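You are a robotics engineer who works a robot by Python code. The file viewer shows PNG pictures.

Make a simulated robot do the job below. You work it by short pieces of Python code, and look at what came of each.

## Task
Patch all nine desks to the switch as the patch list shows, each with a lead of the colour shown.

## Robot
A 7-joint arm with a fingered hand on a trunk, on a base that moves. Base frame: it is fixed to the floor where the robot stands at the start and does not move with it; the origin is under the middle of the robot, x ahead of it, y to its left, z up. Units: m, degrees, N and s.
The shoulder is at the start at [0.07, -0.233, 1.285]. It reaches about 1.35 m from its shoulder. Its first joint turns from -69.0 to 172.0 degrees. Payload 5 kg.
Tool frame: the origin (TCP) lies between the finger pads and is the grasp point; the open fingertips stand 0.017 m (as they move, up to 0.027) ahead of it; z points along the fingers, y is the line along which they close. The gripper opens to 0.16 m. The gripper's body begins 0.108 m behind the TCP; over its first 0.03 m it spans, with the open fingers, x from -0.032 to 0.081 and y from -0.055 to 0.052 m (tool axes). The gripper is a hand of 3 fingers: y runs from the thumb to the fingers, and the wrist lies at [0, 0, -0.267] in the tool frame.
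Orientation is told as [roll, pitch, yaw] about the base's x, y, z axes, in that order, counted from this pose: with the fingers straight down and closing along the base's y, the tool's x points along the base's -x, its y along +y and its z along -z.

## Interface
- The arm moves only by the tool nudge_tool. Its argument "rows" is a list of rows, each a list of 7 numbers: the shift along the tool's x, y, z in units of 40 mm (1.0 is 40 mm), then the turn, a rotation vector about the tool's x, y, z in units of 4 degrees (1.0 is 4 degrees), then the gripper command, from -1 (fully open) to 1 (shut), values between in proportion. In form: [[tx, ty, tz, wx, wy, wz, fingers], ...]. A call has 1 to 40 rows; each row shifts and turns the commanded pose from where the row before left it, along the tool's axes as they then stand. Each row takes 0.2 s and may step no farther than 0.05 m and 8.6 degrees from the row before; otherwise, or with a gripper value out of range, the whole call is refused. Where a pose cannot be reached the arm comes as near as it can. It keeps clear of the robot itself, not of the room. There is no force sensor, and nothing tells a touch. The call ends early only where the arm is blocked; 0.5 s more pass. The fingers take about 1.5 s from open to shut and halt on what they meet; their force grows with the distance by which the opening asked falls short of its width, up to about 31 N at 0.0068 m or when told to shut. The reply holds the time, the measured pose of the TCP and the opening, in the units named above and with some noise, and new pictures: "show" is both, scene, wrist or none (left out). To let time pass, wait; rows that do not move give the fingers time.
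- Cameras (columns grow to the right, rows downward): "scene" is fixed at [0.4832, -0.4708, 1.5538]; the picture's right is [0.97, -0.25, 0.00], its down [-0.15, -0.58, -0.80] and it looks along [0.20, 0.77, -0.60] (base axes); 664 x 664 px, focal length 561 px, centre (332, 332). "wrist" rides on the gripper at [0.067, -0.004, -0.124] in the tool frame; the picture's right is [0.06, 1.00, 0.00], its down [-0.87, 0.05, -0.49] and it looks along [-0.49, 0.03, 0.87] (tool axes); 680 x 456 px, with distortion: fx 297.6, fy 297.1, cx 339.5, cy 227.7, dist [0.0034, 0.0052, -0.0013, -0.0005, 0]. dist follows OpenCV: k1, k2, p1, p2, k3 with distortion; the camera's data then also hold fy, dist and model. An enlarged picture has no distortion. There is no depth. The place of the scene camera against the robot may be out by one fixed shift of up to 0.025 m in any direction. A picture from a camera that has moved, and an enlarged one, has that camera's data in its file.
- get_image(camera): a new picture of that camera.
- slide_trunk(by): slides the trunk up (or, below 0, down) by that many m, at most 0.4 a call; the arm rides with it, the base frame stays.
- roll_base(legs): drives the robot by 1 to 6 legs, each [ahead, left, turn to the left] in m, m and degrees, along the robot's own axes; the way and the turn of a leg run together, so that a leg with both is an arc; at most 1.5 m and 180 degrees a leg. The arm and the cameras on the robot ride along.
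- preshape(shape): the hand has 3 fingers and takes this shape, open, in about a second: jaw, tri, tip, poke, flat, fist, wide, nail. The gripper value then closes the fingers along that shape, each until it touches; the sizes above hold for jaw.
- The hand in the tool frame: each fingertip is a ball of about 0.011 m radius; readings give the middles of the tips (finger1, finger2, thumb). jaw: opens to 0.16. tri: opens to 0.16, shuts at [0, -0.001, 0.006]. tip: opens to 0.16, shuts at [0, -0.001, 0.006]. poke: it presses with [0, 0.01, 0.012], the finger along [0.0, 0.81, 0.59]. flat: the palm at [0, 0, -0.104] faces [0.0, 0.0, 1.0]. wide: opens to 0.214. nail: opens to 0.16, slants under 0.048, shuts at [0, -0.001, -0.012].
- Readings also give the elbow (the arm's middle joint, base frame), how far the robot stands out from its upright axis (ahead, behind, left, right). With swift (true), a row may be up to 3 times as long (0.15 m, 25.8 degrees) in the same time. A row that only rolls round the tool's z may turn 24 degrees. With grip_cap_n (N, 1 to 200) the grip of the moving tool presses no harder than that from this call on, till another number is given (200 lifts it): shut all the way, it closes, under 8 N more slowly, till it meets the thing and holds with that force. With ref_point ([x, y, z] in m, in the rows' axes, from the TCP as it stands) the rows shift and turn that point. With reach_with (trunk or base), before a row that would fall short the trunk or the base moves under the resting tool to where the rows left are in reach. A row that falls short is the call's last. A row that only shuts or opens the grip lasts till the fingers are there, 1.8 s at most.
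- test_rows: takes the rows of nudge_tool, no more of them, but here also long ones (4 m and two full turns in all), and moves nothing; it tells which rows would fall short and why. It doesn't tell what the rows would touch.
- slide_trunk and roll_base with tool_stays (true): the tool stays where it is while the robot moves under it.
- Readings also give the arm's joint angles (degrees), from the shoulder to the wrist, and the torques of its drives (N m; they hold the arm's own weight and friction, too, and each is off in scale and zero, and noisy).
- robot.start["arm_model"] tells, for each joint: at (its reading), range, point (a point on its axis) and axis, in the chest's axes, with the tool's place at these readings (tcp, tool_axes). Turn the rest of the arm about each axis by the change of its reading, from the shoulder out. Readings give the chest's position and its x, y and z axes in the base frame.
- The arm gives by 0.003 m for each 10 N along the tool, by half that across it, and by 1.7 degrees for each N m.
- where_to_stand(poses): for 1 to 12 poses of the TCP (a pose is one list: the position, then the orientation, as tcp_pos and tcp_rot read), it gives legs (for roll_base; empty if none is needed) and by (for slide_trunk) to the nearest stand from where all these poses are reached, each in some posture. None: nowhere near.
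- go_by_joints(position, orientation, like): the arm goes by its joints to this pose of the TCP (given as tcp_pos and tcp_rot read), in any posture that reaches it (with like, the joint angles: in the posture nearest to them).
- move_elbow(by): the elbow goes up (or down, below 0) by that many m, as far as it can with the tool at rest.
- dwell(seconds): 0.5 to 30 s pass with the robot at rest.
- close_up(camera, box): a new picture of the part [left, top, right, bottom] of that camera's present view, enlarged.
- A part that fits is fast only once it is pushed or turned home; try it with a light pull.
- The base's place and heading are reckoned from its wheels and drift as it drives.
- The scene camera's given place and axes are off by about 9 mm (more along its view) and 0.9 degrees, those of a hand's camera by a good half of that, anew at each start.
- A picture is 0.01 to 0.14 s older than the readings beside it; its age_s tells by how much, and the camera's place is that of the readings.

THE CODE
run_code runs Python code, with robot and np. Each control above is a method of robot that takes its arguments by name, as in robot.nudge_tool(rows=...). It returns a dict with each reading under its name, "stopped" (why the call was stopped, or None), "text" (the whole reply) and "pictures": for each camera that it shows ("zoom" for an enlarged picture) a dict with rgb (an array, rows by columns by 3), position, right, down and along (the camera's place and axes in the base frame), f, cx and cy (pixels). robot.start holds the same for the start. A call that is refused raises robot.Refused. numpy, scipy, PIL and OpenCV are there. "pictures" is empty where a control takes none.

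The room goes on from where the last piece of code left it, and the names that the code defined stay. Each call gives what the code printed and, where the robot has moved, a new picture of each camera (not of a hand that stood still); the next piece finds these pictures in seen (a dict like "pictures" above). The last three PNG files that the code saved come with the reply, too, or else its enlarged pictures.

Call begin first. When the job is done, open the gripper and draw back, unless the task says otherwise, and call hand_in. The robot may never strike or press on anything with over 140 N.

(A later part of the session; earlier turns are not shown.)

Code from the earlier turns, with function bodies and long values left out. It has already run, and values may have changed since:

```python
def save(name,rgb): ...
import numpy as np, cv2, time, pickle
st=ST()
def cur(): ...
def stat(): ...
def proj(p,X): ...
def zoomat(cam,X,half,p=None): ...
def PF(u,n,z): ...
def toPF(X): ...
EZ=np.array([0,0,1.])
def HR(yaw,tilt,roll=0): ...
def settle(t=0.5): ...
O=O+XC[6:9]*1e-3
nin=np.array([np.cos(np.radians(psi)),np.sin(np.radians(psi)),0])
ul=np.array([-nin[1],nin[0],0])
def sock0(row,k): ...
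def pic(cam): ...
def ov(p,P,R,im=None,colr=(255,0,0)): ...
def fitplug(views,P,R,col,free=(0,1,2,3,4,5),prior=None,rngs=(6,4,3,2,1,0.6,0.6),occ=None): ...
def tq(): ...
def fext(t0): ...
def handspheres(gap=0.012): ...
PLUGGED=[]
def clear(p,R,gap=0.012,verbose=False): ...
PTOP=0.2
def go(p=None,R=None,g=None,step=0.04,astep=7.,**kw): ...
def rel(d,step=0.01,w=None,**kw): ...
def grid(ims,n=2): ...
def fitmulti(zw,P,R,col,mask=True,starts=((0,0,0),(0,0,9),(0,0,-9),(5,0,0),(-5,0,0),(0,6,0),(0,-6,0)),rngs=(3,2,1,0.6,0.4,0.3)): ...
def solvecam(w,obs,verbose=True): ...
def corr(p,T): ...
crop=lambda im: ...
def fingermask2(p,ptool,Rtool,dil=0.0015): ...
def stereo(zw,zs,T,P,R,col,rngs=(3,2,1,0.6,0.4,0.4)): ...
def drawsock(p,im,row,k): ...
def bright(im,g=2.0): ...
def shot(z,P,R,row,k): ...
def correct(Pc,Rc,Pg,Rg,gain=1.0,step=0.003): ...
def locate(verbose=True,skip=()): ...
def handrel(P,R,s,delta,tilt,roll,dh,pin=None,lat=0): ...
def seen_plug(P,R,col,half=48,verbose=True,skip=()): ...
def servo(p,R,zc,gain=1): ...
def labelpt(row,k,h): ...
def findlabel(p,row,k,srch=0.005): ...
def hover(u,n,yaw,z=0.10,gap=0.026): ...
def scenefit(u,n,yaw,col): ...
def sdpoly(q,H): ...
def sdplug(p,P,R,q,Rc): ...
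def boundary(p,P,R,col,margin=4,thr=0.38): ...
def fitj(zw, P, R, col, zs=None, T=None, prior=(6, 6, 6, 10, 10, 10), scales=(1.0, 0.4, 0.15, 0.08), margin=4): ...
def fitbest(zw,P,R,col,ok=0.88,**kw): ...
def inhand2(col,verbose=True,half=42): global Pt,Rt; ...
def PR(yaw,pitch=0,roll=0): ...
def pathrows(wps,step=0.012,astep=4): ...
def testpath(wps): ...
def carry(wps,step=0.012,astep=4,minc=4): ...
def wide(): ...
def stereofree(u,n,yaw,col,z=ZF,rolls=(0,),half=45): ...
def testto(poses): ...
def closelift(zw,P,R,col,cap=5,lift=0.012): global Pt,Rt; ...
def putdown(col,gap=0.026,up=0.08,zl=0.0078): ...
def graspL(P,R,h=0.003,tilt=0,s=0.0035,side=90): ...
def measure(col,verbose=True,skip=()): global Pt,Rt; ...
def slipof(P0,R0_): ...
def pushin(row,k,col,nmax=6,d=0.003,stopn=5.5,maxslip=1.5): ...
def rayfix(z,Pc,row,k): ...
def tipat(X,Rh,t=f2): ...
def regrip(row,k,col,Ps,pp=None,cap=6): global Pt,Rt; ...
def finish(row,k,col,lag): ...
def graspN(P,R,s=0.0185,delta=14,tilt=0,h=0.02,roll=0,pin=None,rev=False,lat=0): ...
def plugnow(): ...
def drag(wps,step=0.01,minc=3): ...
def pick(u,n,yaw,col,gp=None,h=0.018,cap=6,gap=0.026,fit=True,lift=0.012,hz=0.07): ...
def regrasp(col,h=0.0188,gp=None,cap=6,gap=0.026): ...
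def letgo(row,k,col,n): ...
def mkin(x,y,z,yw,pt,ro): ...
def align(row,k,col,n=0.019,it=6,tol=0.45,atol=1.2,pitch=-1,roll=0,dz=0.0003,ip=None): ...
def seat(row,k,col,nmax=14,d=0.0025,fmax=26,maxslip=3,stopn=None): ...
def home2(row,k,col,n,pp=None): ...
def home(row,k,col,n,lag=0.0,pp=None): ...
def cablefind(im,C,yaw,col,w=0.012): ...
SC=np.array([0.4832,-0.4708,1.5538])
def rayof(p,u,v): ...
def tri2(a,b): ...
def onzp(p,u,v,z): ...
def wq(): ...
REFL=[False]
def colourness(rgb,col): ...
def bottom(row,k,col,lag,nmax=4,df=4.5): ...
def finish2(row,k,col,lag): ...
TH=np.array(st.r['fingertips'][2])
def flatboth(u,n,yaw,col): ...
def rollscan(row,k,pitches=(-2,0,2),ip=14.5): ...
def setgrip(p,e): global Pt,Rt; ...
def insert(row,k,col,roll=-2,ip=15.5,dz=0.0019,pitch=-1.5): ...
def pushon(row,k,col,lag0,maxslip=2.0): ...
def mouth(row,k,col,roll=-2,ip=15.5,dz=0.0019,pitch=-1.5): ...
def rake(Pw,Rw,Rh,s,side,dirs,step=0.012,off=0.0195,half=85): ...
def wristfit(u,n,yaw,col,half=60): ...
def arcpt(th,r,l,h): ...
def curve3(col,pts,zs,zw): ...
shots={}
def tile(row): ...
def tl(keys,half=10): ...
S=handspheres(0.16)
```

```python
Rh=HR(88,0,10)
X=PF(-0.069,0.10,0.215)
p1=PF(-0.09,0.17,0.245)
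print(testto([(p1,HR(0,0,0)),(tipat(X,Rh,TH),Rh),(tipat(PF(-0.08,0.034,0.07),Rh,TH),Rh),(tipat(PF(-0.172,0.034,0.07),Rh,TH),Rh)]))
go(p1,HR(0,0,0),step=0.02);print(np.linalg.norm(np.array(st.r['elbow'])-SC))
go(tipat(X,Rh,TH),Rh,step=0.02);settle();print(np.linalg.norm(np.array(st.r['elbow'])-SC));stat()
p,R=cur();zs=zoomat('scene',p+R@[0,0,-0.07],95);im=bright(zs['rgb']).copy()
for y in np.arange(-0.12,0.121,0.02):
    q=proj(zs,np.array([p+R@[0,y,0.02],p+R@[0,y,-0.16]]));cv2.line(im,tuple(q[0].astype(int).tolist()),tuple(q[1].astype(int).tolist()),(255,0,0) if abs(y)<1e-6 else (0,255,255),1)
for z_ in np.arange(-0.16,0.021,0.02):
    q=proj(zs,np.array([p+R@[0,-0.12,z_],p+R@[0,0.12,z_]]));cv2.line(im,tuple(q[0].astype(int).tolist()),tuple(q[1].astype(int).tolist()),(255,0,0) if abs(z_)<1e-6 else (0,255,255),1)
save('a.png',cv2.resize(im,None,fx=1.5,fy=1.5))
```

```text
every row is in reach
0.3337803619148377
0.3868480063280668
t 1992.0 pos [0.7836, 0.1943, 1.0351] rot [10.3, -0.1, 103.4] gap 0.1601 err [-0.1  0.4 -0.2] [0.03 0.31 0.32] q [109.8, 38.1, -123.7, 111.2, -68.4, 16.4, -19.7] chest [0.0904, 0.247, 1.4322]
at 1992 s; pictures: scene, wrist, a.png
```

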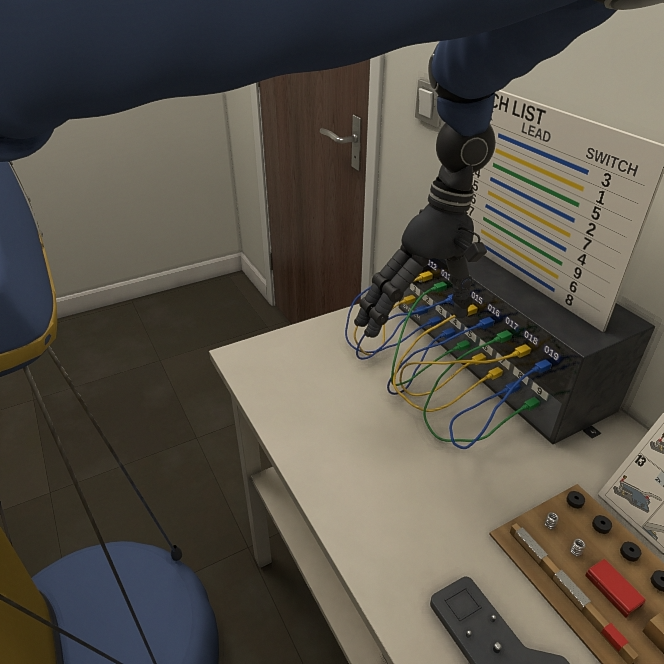

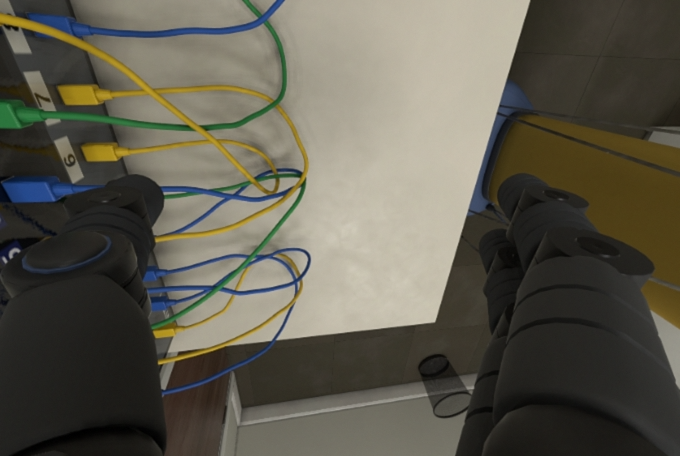

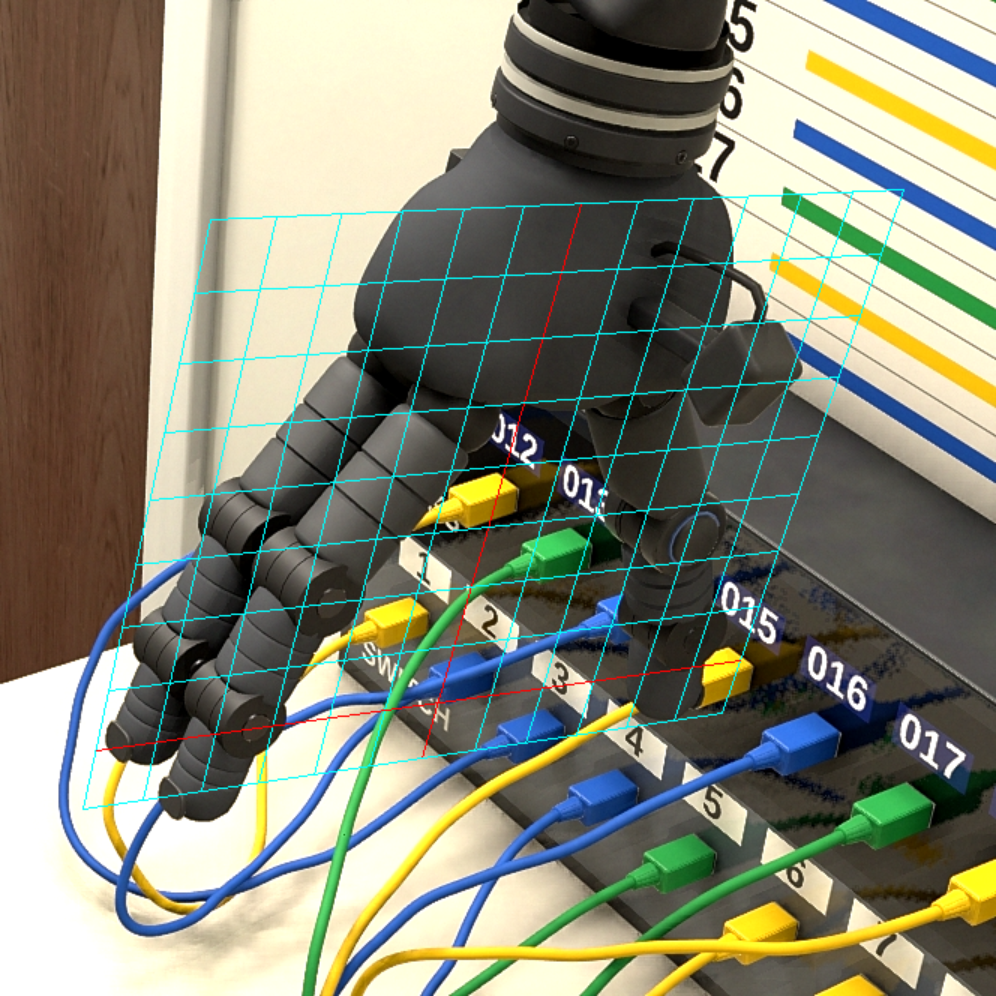

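```python
Rh=HR(90,-10,8)
ax=(EZ+ul*np.tan(np.radians(10)))
Xc=sock0(0,7)+ul*0.0113+EZ*0.0103-nin*0.0345
print(toPF(Xc),toPF(Xc+ax*0.075))
def openS():
    S=[]
    def chain(x,pts):
        for (a,b) in zip(pts[:-1],pts[1:]):
            for t in np.linspace(0,1,5): q=np.array(a)*(1-t)+np.array(b)*t;S.append([x,q[0],q[1],q[2]])
    for x in(15,-15): chain(x,[(90,6,11),(88,-22,13),(76,-63,14),(42,-113,14)])
    chain(0,[(-91.2,4.6,12),(-88,-22,14),(-76,-63,17),(-40,-112,17)])
    for y in(-22,0,22): S+= [[0,y,-140,34],[0,y,-155,35]]
    S+=[[0,0,-190,36],[0,0,-215,36],[0,0,-267,46],[-38,0,-165,17],[-38,0,-185,17],[67,0,-127,18]]
    return np.array(S)*1e-3
def clearO(p,R,skip=()):
    S=openS();X=p+S[:,:3]@R.T;d=X-O;Q=np.c_[d@ul,-d@nin,d[:,2]];r=S[:,3]
    def box(lo,hi): return (np.linalg.norm(np.maximum(0,np.maximum(np.array(lo)-Q,Q-np.array(hi))),axis=1)-r)
    out={'table':Q[:,2]-r,'panel':box([-0.24,-0.16,0],[0.24,0,PTOP]),'list':box([-0.22,-0.16,PTOP],[0.22,-0.045,0.52])}
    out['plugs']=np.min([box([0.046*(5-k)-0.00675,0,0.06+0.085*row-0.006],[0.046*(5-k)+0.00675,0.025,0.06+0.085*row+0.006]) for row,k in PLUGGED if (row,k) not in skip],0)
    out['upcab']=np.min([box([0.046*(5-k)-0.003,0,0.14],[0.046*(5-k)+0.003,0.06,0.148]) for k in range(1,10)],0)
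    return {k:(round(float(v.min()*1e3),1),int(v.argmin())) for k,v in out.items()}
for h in (0,0.02,0.05,0.075,0.1): print(h,clearO(tipat(Xc+ax*h-nin*0.006,Rh,TH),Rh,skip=[(0,7)]))
print(clearO(tipat(Xc+nin*0.004,Rh,TH),Rh,skip=[(0,7)]))
print(testto([(tipat(Xc+ax*0.11-nin*0.012,Rh,TH),Rh),(tipat(Xc,Rh,TH),Rh)]))
go(tipat(Xc+ax*0.11-nin*0.012,Rh,TH),Rh,step=0.012);settle();stat();print(st.r['elbow'],toPF(np.array(st.r['elbow'])))
def seefit(row,k,col,half=45,free=(0,1,2)):
    zw=zoomat('wrist',sock0(row,k)-nin*0.015,half);REFL[0]=row==1
    P,R,inf=fitplug([zw],sock0(row,k)-nin*0.0003,PR(0),col,free=free);REFL[0]=False
    print((row,k),((toPF(P)-toPF(sock0(row,k)))*1e3).round(1),inf);return P,ov(zw,P,R)
o=[seefit(0,7,'y')[1],seefit(1,7,'g')[1],seefit(0,6,'y')[1],seefit(0,8,'b')[1]]
save('a.png',grid(o))
```

```text
[-0.0807  0.0345  0.0703] [-0.0675  0.0345  0.1453]
0 {'table': (58.3, 30), 'panel': (26.0, 34), 'list': (92.0, 53), 'plugs': (9.5, 39), 'upcab': (0.7, 41)}
0.02 {'table': (78.3, 30), 'panel': (26.0, 34), 'list': (83.2, 39), 'plugs': (8.0, 38), 'upcab': (1.8, 38)}
0.05 {'table': (108.3, 30), 'panel': (26.0, 34), 'list': (74.9, 39), 'plugs': (6.8, 34), 'upcab': (4.0, 36)}
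0.075 {'table': (133.3, 30), 'panel': (26.0, 34), 'list': (72.9, 37), 'plugs': (8.0, 31), 'upcab': (5.2, 31)}
0.1 {'table': (158.3, 30), 'panel': (26.0, 34), 'list': (71.0, 34), 'plugs': (14.8, 30), 'upcab': (14.4, 30)}
{'table': (58.3, 30), 'panel': (16.0, 34), 'list': (82.0, 53), 'plugs': (2.5, 39), 'upcab': (0.7, 41)}
every row is in reach
t 1994.3 pos [0.8322, 0.2132, 0.9987] rot [7.8, 9.9, 104.9] gap 0.1601 err [-0.5 -1.8  1.5] [ 0.15 -0.16 -0.14] q [107.2, 28.3, -126.7, 103.1, -71.4, 12.4, -19.9] chest [0.0899, 0.2485, 1.4352]
[0.7468, -0.0663, 1.5631] [-0.3075  0.2923  0.7632]
(0, 7) [-1.6  2.3 -0.5] {'n': [85], 'inl': 40, 'med': 0.156}
(1, 7) [-1.2  6.1  6.1] {'n': [127], 'inl': 125, 'med': 0.038}
(0, 6) [-1.5  3.8  4. ] {'n': [99], 'inl': 89, 'med': 0.065}
(0, 8) [0.7 5.  5.5] {'n': [129], 'inl': 108, 'med': 0.062}
at 1994 s; pictures: scene, wrist, a.png
```

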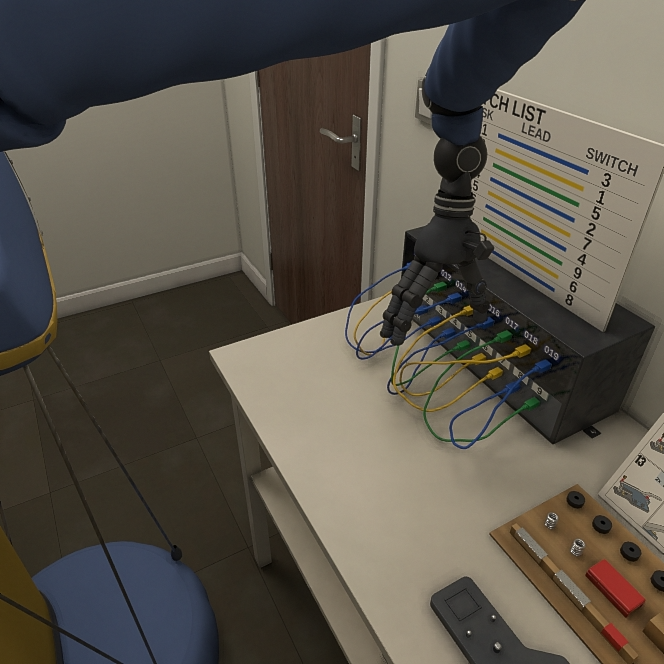

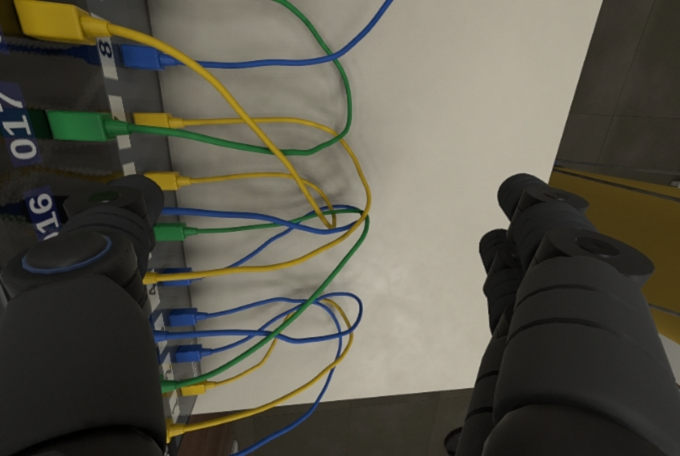

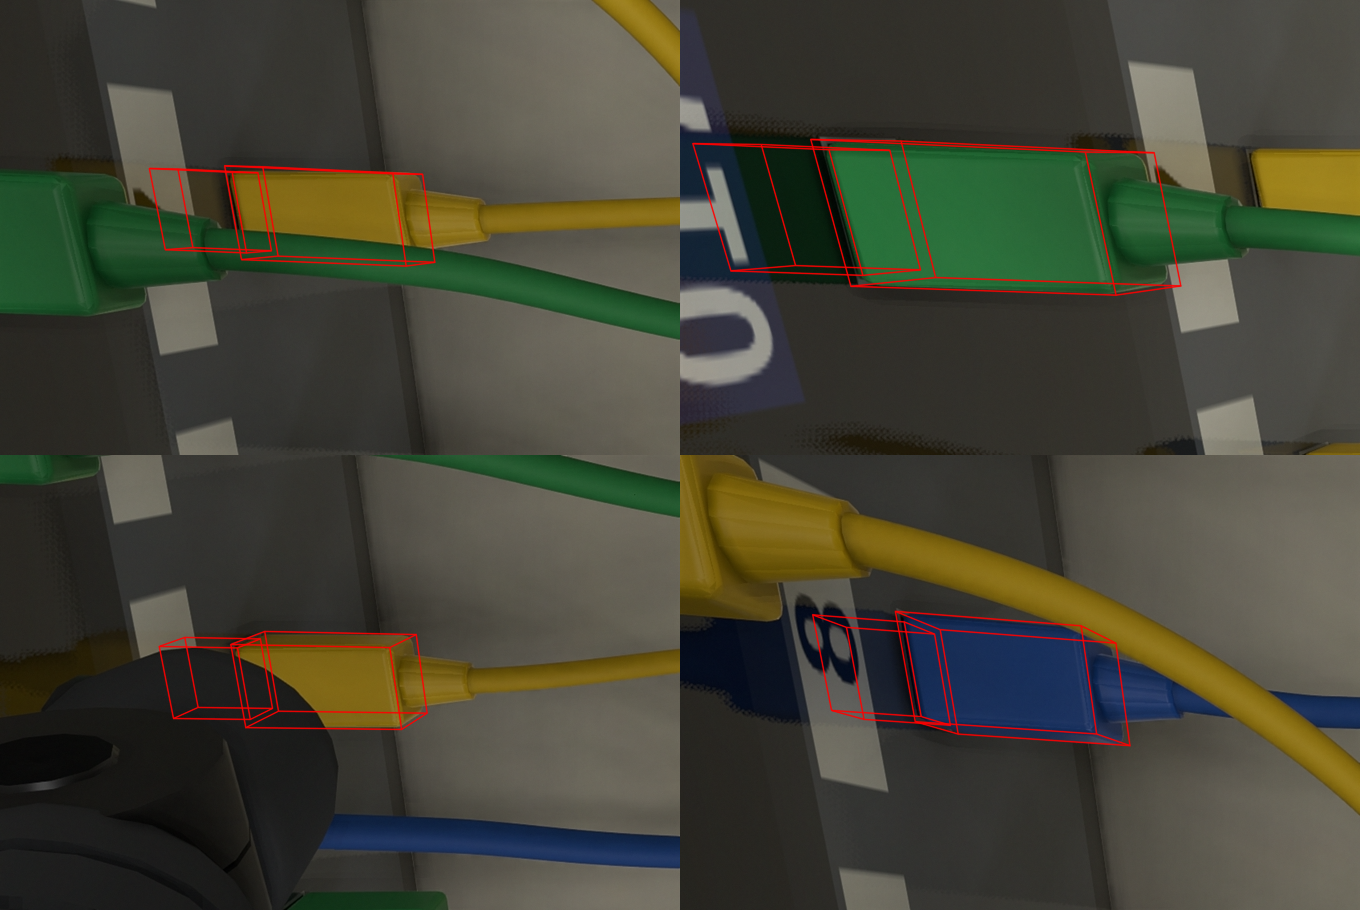

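```python
def tipPF():
    p,R=cur();return toPF(p+R@np.array(st.r['fingertips'][2]))
Xc=Xc-ul*0.0015
go(tipat(Xc+ax*0.05-nin*0.013,Rh,TH),Rh,step=0.006);settle();a1=pic('wrist')['rgb']
go(tipat(Xc+ax*0.012-nin*0.012,Rh,TH),Rh,step=0.005);settle();stat();print(tipPF()*1e3)
P,o1=seefit(0,7,'y',half=60,free=(0,1))
save('a.png',grid([a1,bright(o1)]));save('b.png',bright(zoomat('scene',sock0(0,7)-nin*0.03+EZ*0.04,55)['rgb']))
```

```text
t 2000.3 pos [0.8384, 0.1972, 0.8979] rot [8.3, 10.1, 104.9] gap 0.1601 err [ 0.8  0.4 -1.3] [-0.17  0.26 -0.23] q [100.1, 27.6, -129.6, 98.5, -66.9, 7.6, -22.2] chest [0.0914, 0.2472, 1.4322]
[-80.8059  45.2425  80.0636]
(0, 7) [-0.5  0.6  0. ] {'n': [125], 'inl': 62, 'med': 0.14}
at 2000 s; pictures: scene, wrist, a.png, b.png
```

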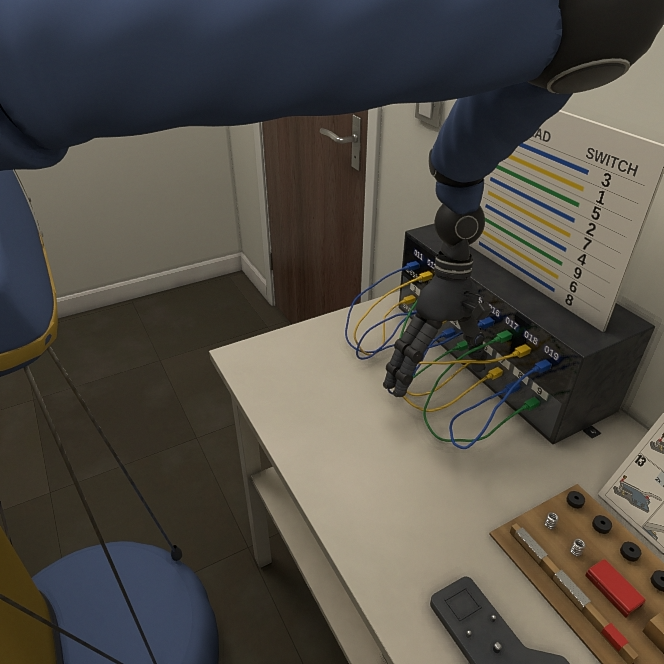

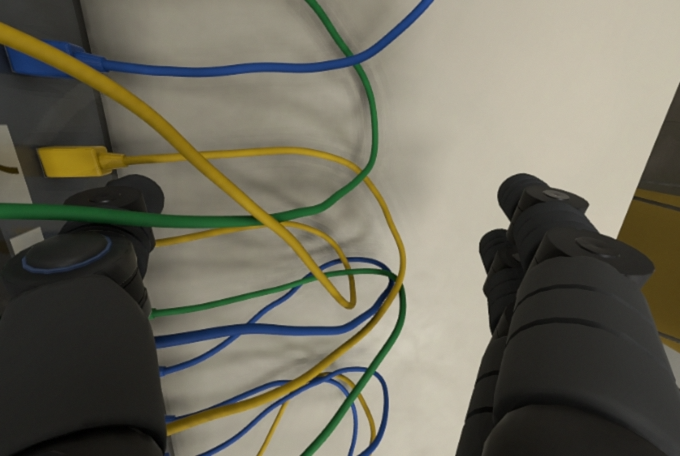

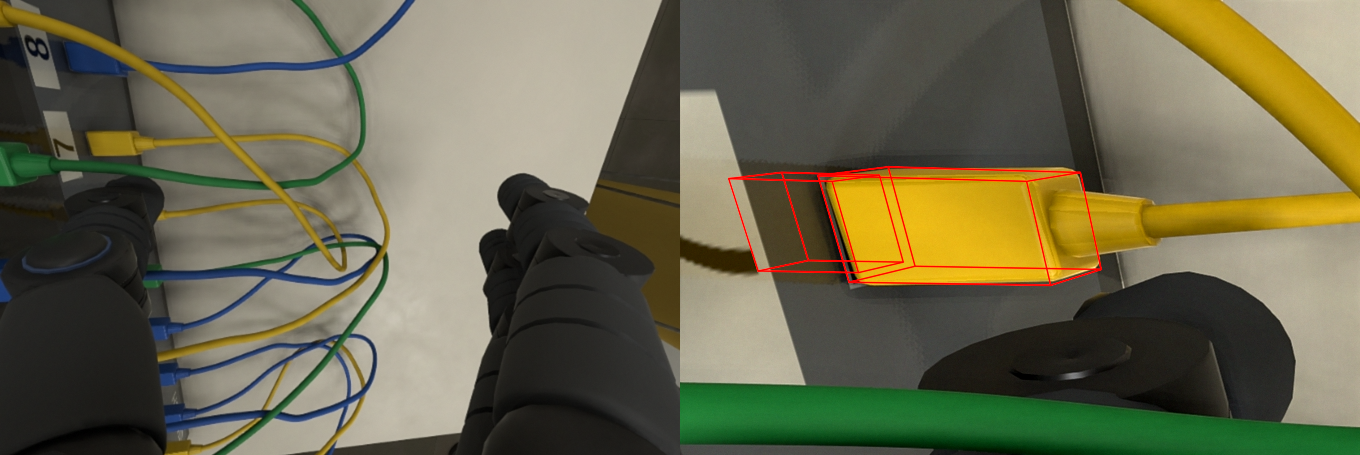

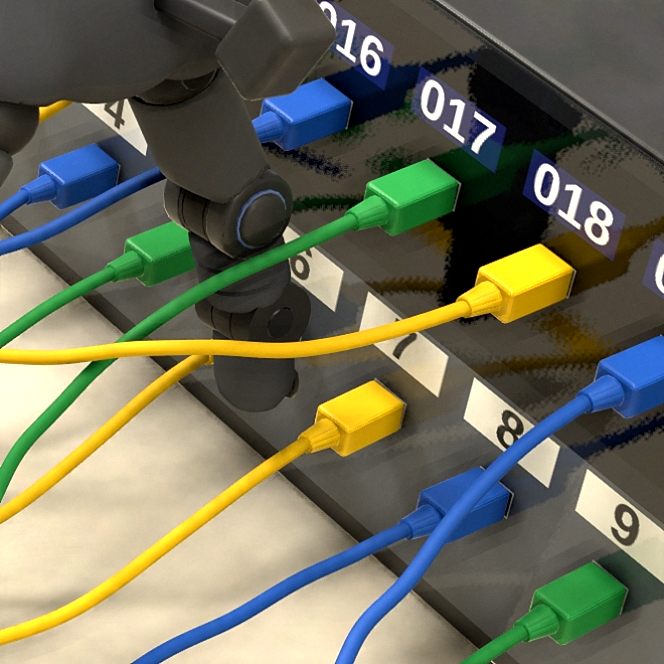

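```python
def toTip(tgt,it=2):
    for i in range(it):
        e=np.array(tgt)-tipPF()
        if np.abs(e).max()<0.0006: break
        rel((ul*e[0]-nin*e[1]+EZ*e[2])*(1 if i==0 else 0.7),step=0.003);settle()
    print('tip',(tipPF()*1e3).round(1))
toTip([-0.0925+0.0108,0.042,0.0700],3)
def gapshot(k,half=22): return bright(zoomat('wrist',sock0(0,k)-nin*0.002+EZ*0.003,half)['rgb'])
g0=gapshot(7)
save('a.png',grid([bright(zoomat('wrist',sock0(0,7)-nin*0.022,65)['rgb']),g0]));save('b.png',bright(zoomat('scene',sock0(0,7)-nin*0.03+EZ*0.02,40)['rgb']))
```

```text
tip [-82.9  43.4  68.2]
at 2004 s; pictures: scene, wrist, a.png, b.png
```

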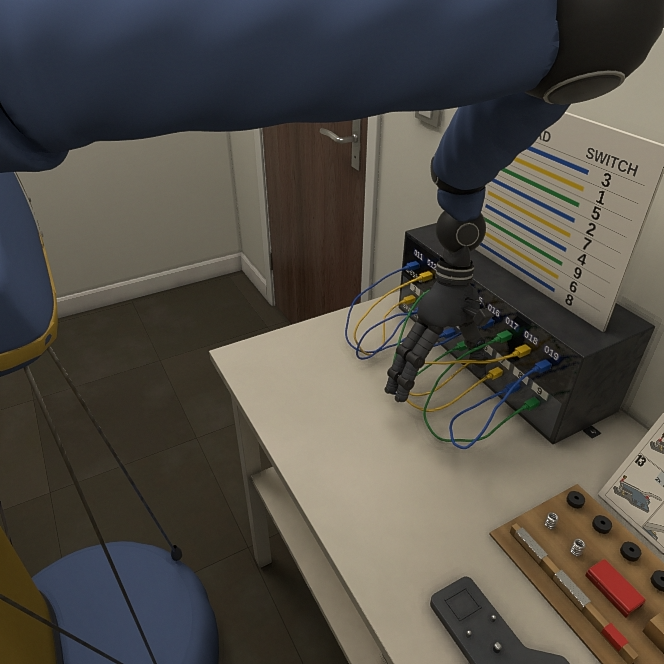

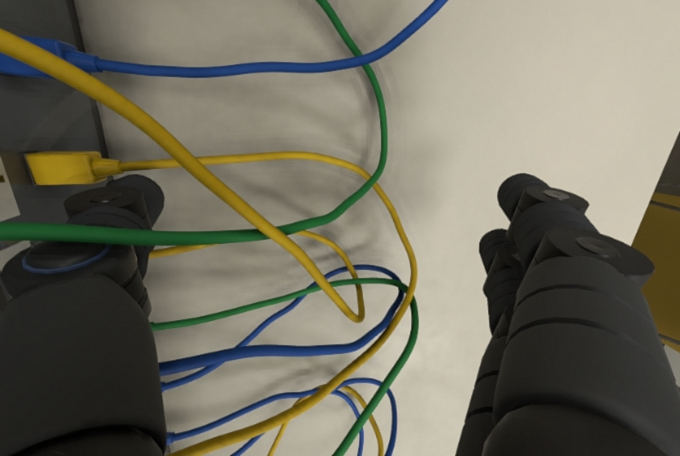

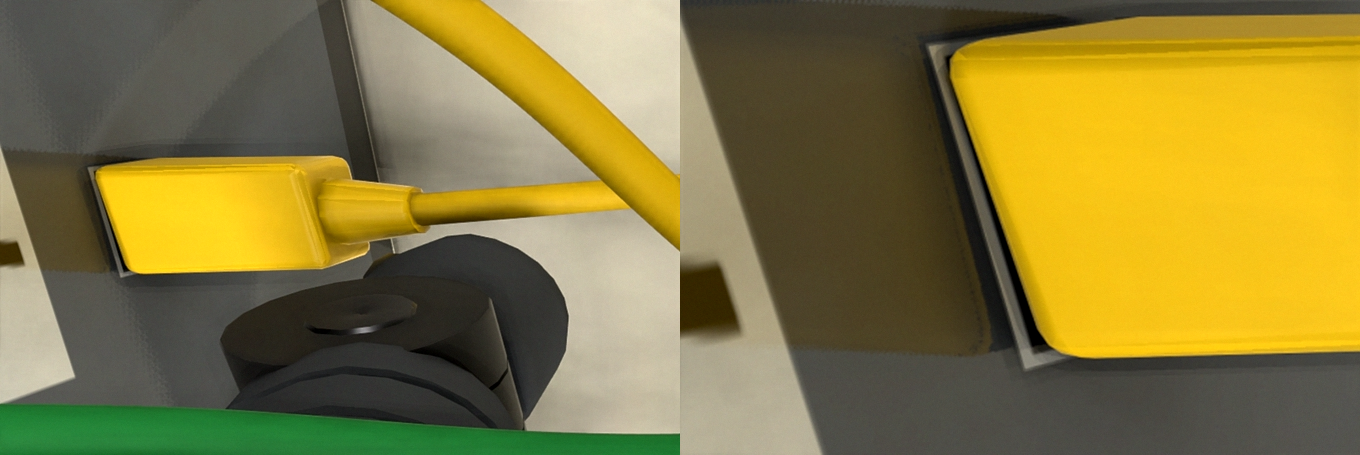

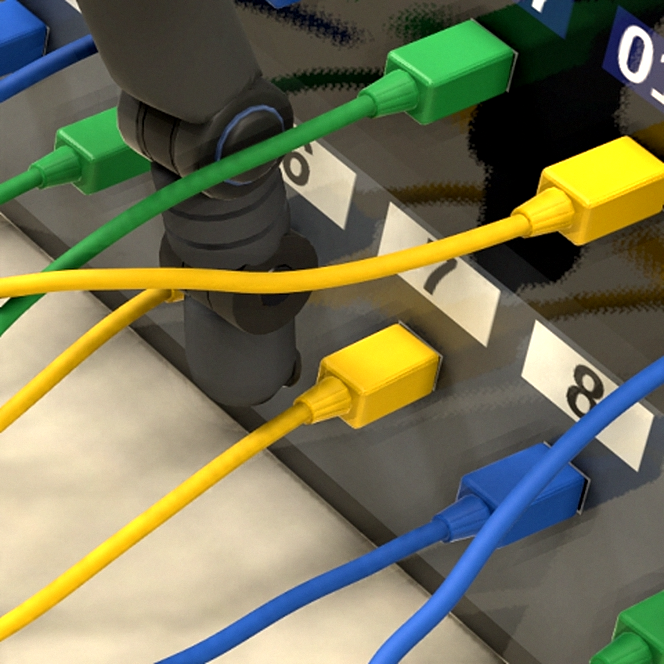

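```python
def press(k,nmax=10,fmax=9,d=0.0012,first=0.004):
    rel(nin*first,step=0.003);settle();t0=tq();ims=[]
    for i in range(nmax):
        rel(nin*d,step=0.003);settle();F=fext(t0)[:3];f=np.array([F@ul,-F@nin,F[2]])
        print(' tip',(tipPF()*1e3).round(1),'F(u,n,z)',f.round(1),'th',st.r['fingertips'][2])
        ims.append(gapshot(k))
        if np.linalg.norm(f)>fmax: break
    return ims
ims=press(7,nmax=6,first=0.004)
save('a.png',grid([g0,ims[-1],bright(zoomat('wrist',sock0(0,7)-nin*0.022,65)['rgb'])]));save('b.png',bright(zoomat('scene',sock0(0,7)-nin*0.03+EZ*0.02,40)['rgb']))
```

```text
tip [-80.9  36.7  70.5] F(u,n,z) [-0.1  0.6  0.8] th [0.0004, -0.0918, 0.0051]
 tip [-81.5  35.4  70.9] F(u,n,z) [-0.1  0.8  0.9] th [0.0004, -0.0918, 0.0051]
 tip [-80.7  35.3  71.1] F(u,n,z) [-0.1  1.4  0.7] th [0.0001, -0.0913, 0.0047]
 tip [-80.4  34.1  70.3] F(u,n,z) [0.8 2.3 0.1] th [0.0003, -0.0915, 0.0059]
 tip [-79.6  34.3  71.7] F(u,n,z) [0.2 6.7 1.5] th [-0.0003, -0.0905, 0.0044]
 tip [-79.5  33.8  71.3] F(u,n,z) [ 2.5  8.  -1.3] th [-0.0001, -0.09, 0.0056]
at 2012 s; pictures: scene, wrist, a.png, b.png
```

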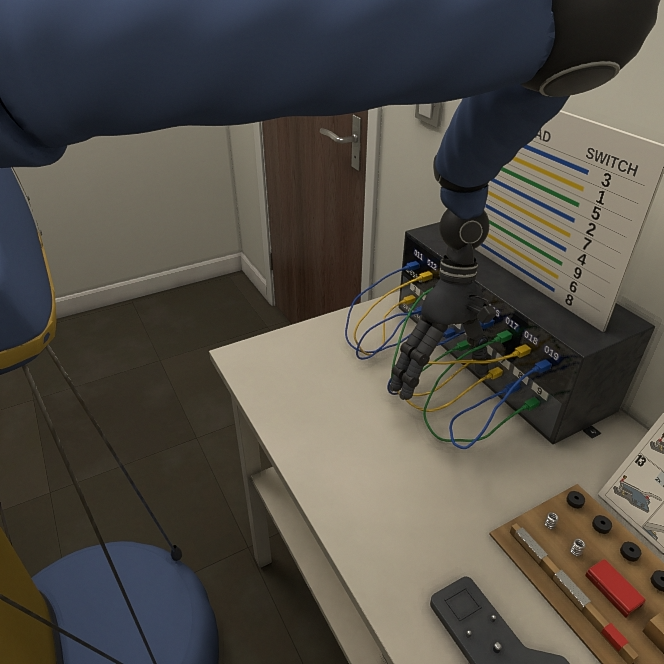

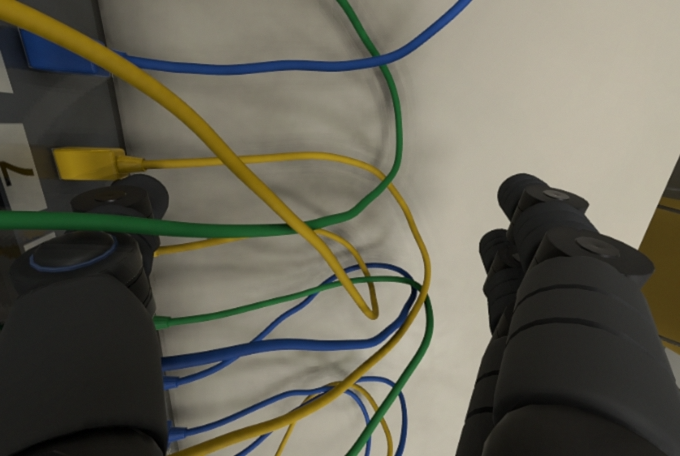

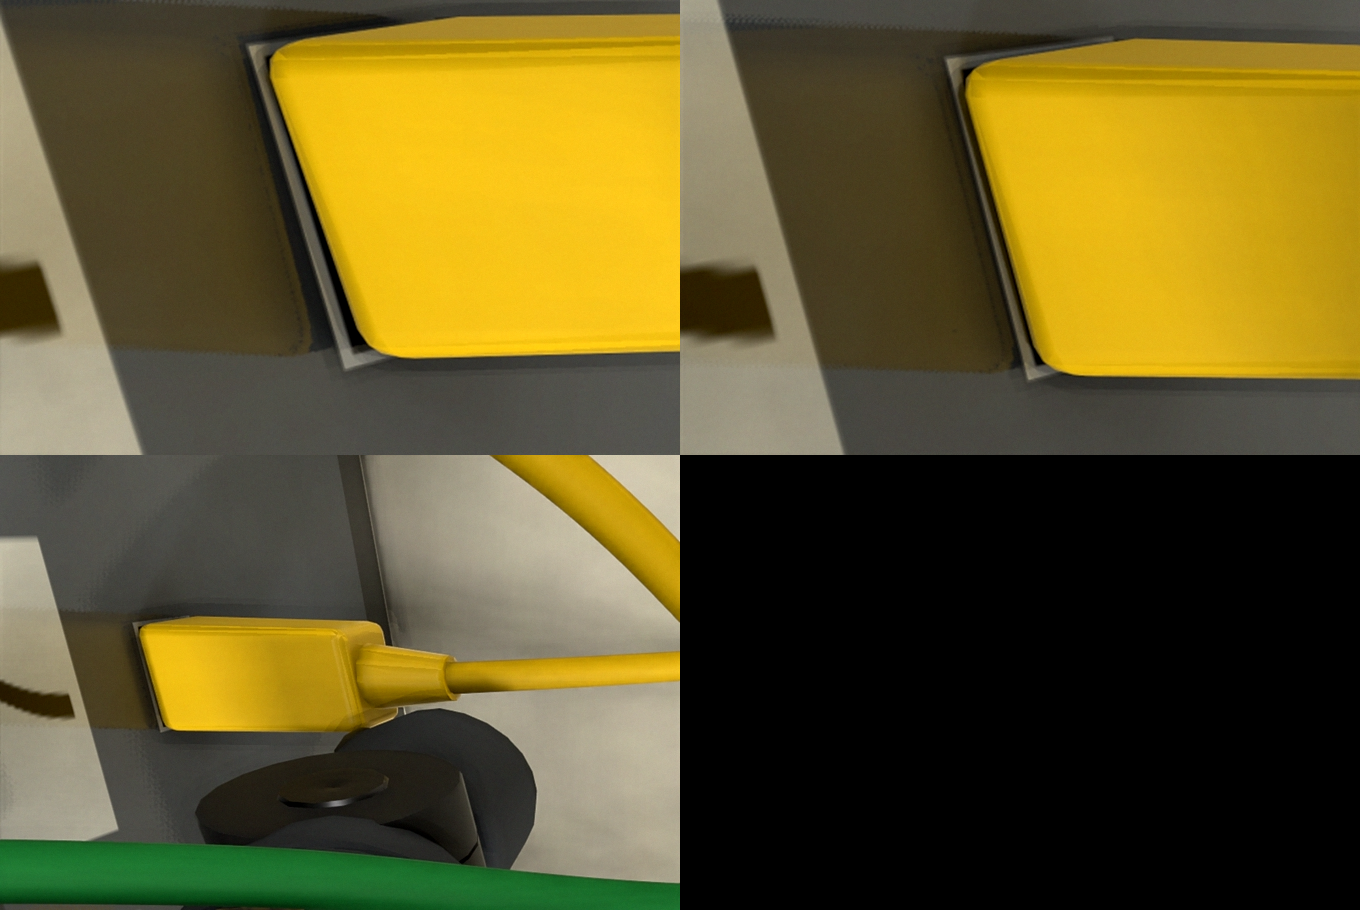

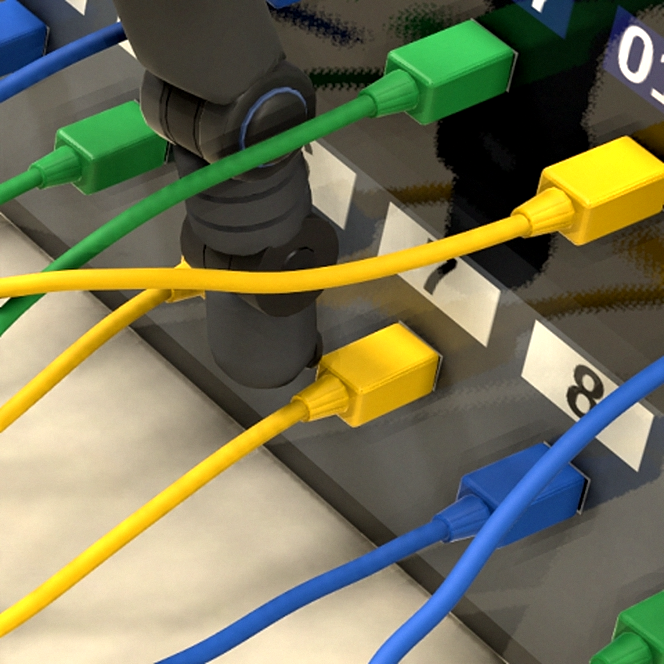

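```python
t0=tq();o=[]
for i in range(2):
    rel(nin*0.001-ul*0.0003-EZ*0.0002,step=0.003);settle();F=fext(t0)[:3];print((tipPF()*1e3).round(1),np.array([F@ul,-F@nin,F[2]]).round(1),st.r['fingertips'][2]);o.append(gapshot(7))
    if np.linalg.norm(F)>3.5: break
rel(-nin*0.013+ul*0.0005,step=0.003);settle();print((tipPF()*1e3).round(1));g1=gapshot(7)
save('a.png',grid([g0,o[-1],g1,gapshot(8)]))
```

```text
[-77.8  34.5  70.7] [0.7 3.  0.8] [-0.0002, -0.09, 0.0054]
[-79.1  32.8  71.4] [1.9 6.5 0.5] [0.0001, -0.0906, 0.0055]
[-80.4  39.2  69. ]
at 2017 s; pictures: scene, wrist, a.png
```

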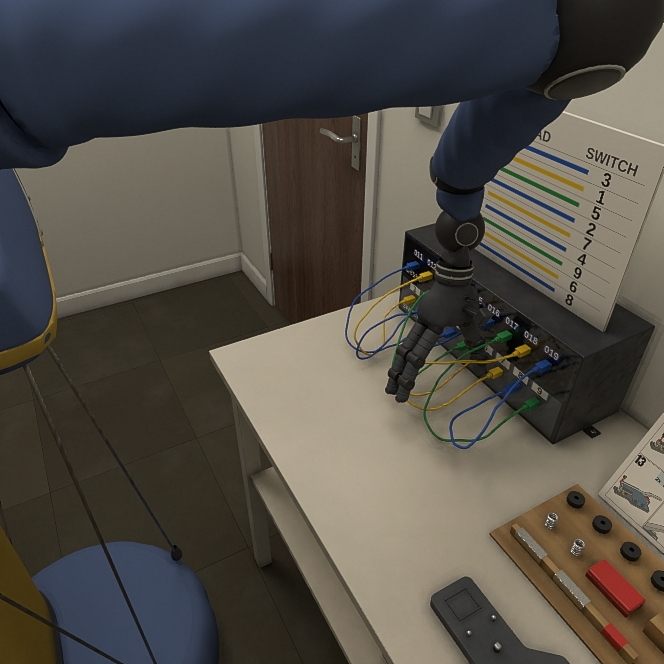

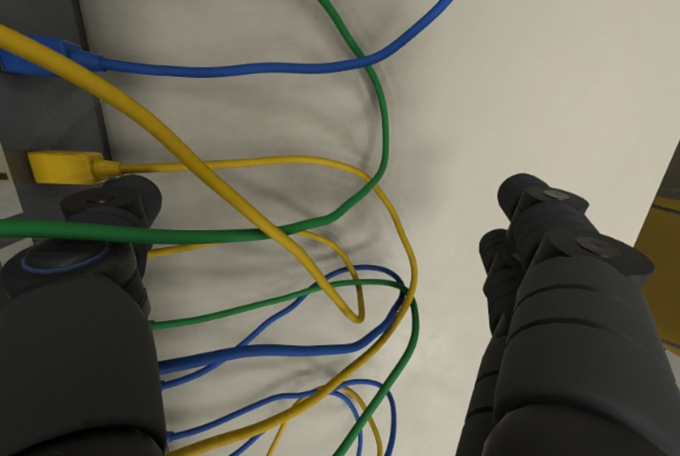

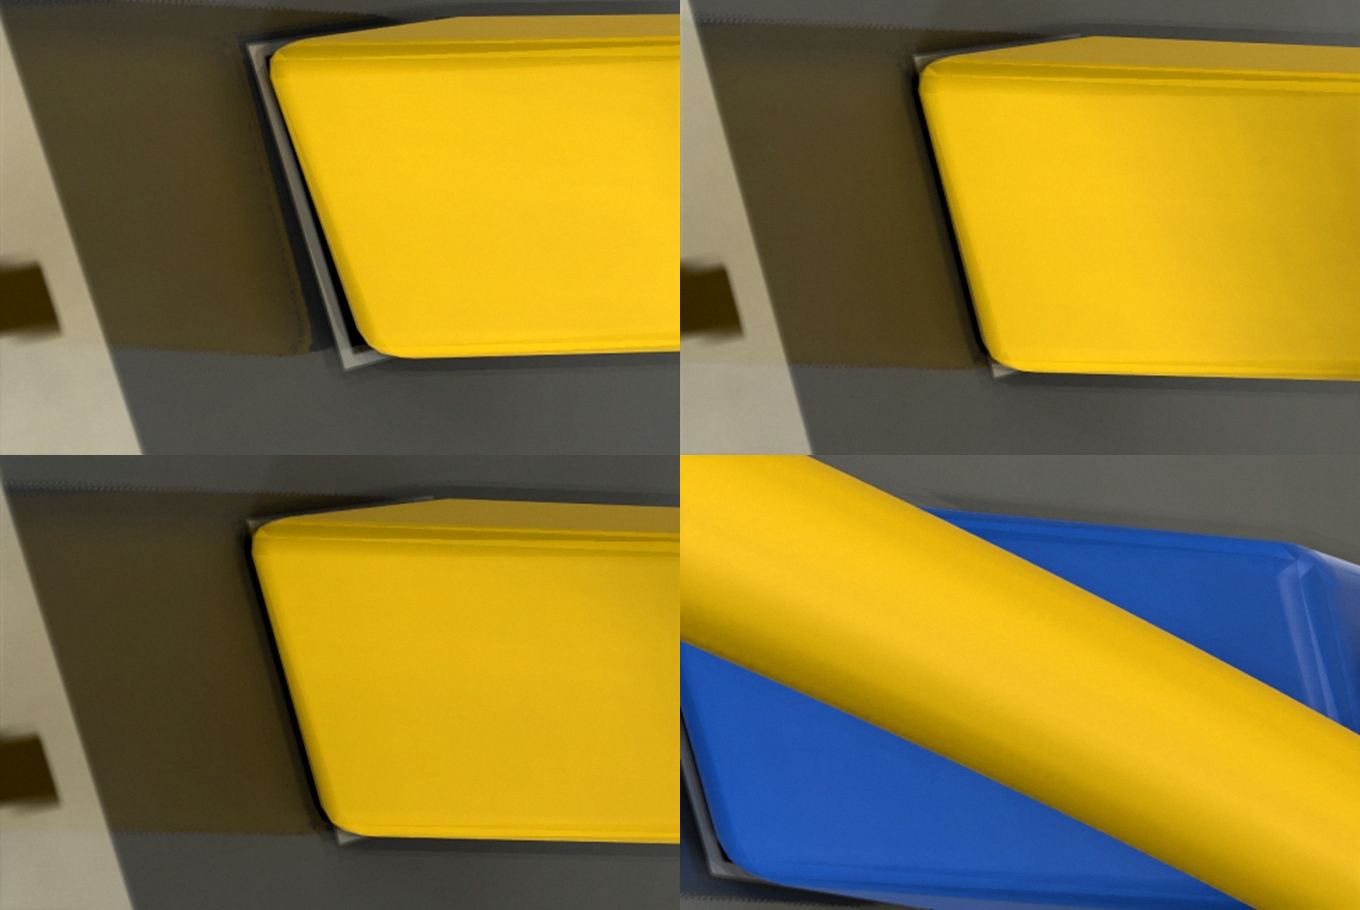

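```python
def outgap(side):
    ax=EZ+side*ul*np.tan(np.radians(10))
    rel(-nin*0.005+EZ*0.004,step=0.003);rel(ax*0.115,step=0.008);settle()
def ingap(k,side,du=-0.0005):
    Rh=HR(90,-10*side,8);ax=EZ+side*ul*np.tan(np.radians(10))
    Xc=sock0(0,k)+ul*(0.0106*side+du)+EZ*0.0098-nin*0.0345
    c=[clearO(tipat(Xc+ax*h-nin*0.008,Rh,TH),Rh,skip=[(0,k)]) for h in (0,0.05,0.115)];print(c[0]);assert min(v[0] for cc in c for v in cc.values())>-1,c
    tx=testto([(tipat(Xc+ax*0.115-nin*0.012,Rh,TH),Rh),(tipat(Xc,Rh,TH),Rh)]);assert tx.startswith('every'),tx
    go(tipat(Xc+ax*0.115-nin*0.012,Rh,TH),Rh,step=0.012,astep=3);settle();print('elbow-SC',np.linalg.norm(np.array(st.r['elbow'])-SC).round(3));a0=pic('wrist')['rgb']
    go(tipat(Xc+ax*0.014-nin*0.011,Rh,TH),Rh,step=0.006);settle();print((tipPF()*1e3).round(1))
    return toPF(Xc),a0
outgap(1)
tg,a0=ingap(9,1)
P,o1=seefit(0,9,'g',half=60,free=(0,1))
save('a.png',grid([a0,bright(o1)]));save('b.png',bright(zoomat('scene',sock0(0,9)-nin*0.03+EZ*0.04,60)['rgb']))
```

```text
{'table': (57.8, 30), 'panel': (28.0, 34), 'list': (94.0, 53), 'plugs': (10.8, 39), 'upcab': (1.8, 41)}
elbow-SC 0.411
[-171.5   41.3   83. ]
(0, 9) [-2.  -1.2  0. ] {'n': [102], 'inl': 43, 'med': 0.159}
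at 2029 s; pictures: scene, wrist, a.png, b.png
```

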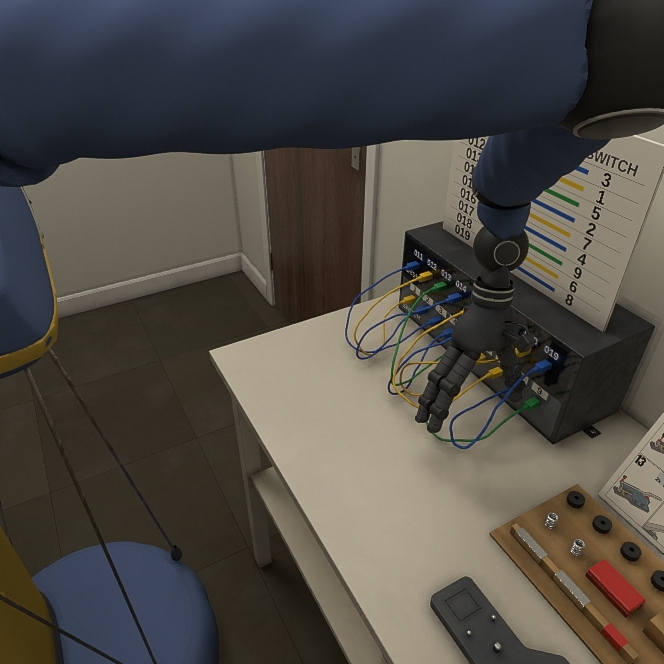

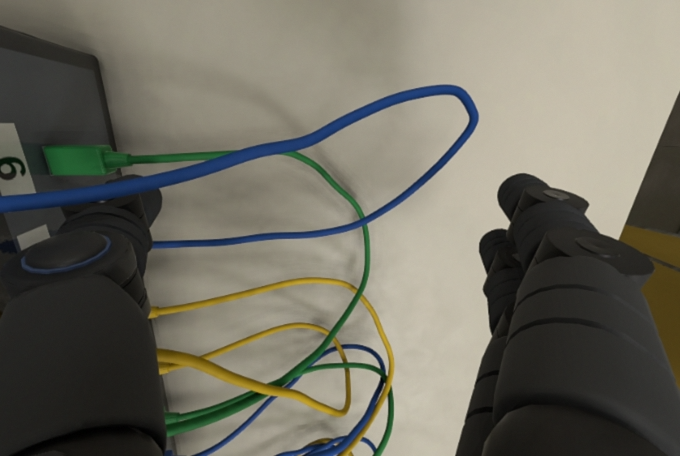

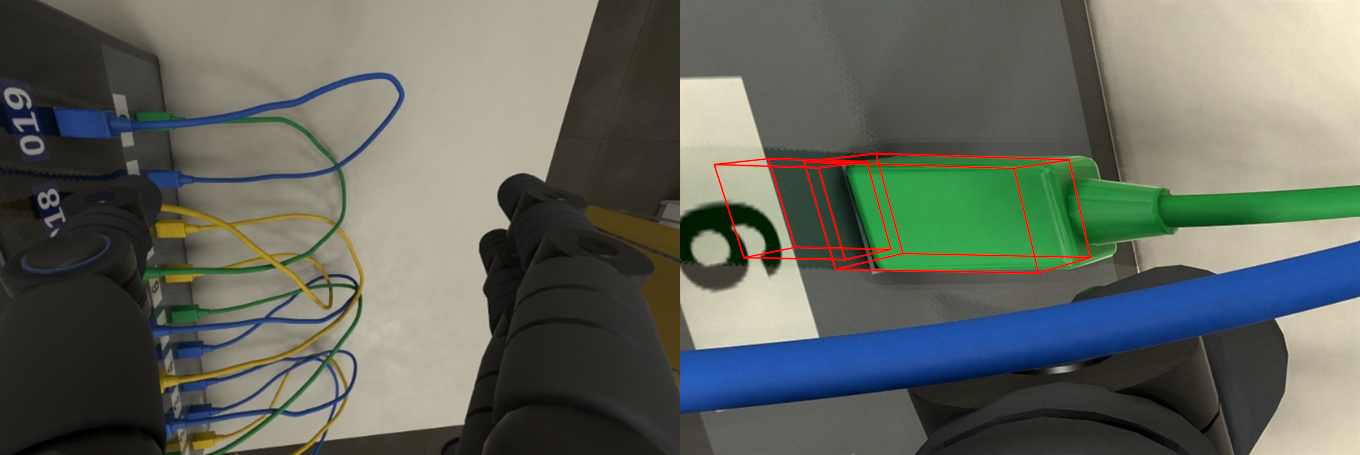

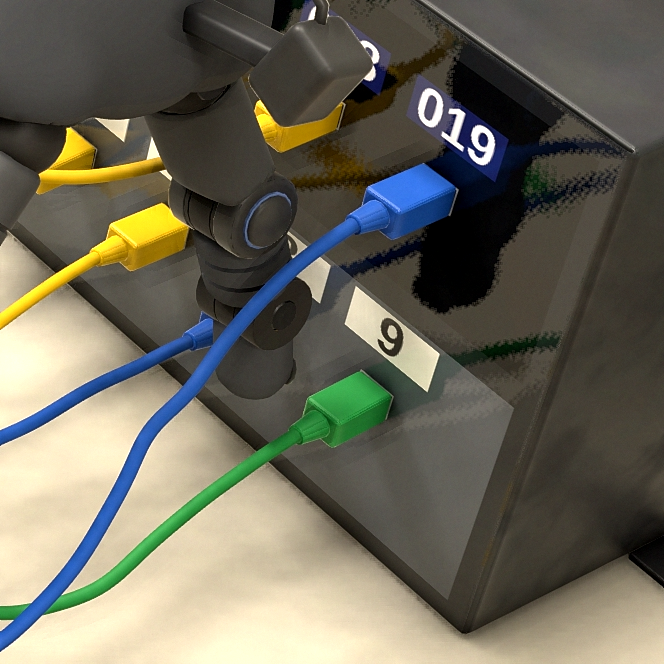

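```python
def press(k,side,nmax=12,fmax=12.5,d=0.0012):
    t0=tq();ims=[];n0=None
    for i in range(nmax):
        rel(nin*d+((-side*ul*0.0002-EZ*0.0002) if n0 else 0),step=0.003);settle();F=fext(t0)[:3];f=np.array([F@ul,-F@nin,F[2]]);t=tipPF()
        print(' tip',(t*1e3).round(1),'F(u,n,z)',f.round(1),'th',st.r['fingertips'][2][1])
        if f[1]>4: n0=1
        if np.linalg.norm(f)>fmax or t[1]<0.0295: break
    im=gapshot(k);sc=bright(zoomat('scene',sock0(0,k)-nin*0.03+EZ*0.02,40)['rgb'])
    return im,sc
toTip([-0.186+0.0112,0.0425,0.0698],2)
g0=gapshot(9);w0=bright(zoomat('wrist',sock0(0,9)-nin*0.022,65)['rgb'])
rel(nin*0.003,step=0.003);settle()
im,sc=press(9,1)
save('a.png',grid([g0,im,w0,bright(zoomat('wrist',sock0(0,9)-nin*0.022,65)['rgb'])]));save('b.png',sc)
```

```text
tip [-174.5   44.    70.6]
 tip [-174.6   38.2   70.8] F(u,n,z) [-0.4  0.6  1.3] th -0.0932
 tip [-175.6   36.7   70.6] F(u,n,z) [0.1 0.8 0.8] th -0.0932
 tip [-174.5   36.3   69.8] F(u,n,z) [0.3 1.  0.9] th -0.0932
 tip [-173.8   34.8   70.3] F(u,n,z) [-0.1  1.2  1.5] th -0.0932
 tip [-173.8   34.8   70.3] F(u,n,z) [-0.4  1.2  1.5] th -0.0932
 tip [-174.9   35.1   69.4] F(u,n,z) [0.  1.  2.3] th -0.0918
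 tip [-174.4   34.    71.4] F(u,n,z) [-0.   3.3  3.1] th -0.0913
 tip [-174.6   33.2   72.6] F(u,n,z) [0.7 5.1 3.2] th -0.0913
 tip [-174.9   34.4   72.8] F(u,n,z) [2.4 7.  2.3] th -0.0896
 tip [-173.8   33.5   72.3] F(u,n,z) [3.  8.9 0.8] th -0.091
 tip [-174.2   33.5   70.2] F(u,n,z) [ 4.  13.   1.3] th -0.0902
at 2045 s; pictures: scene, wrist, a.png, b.png
```

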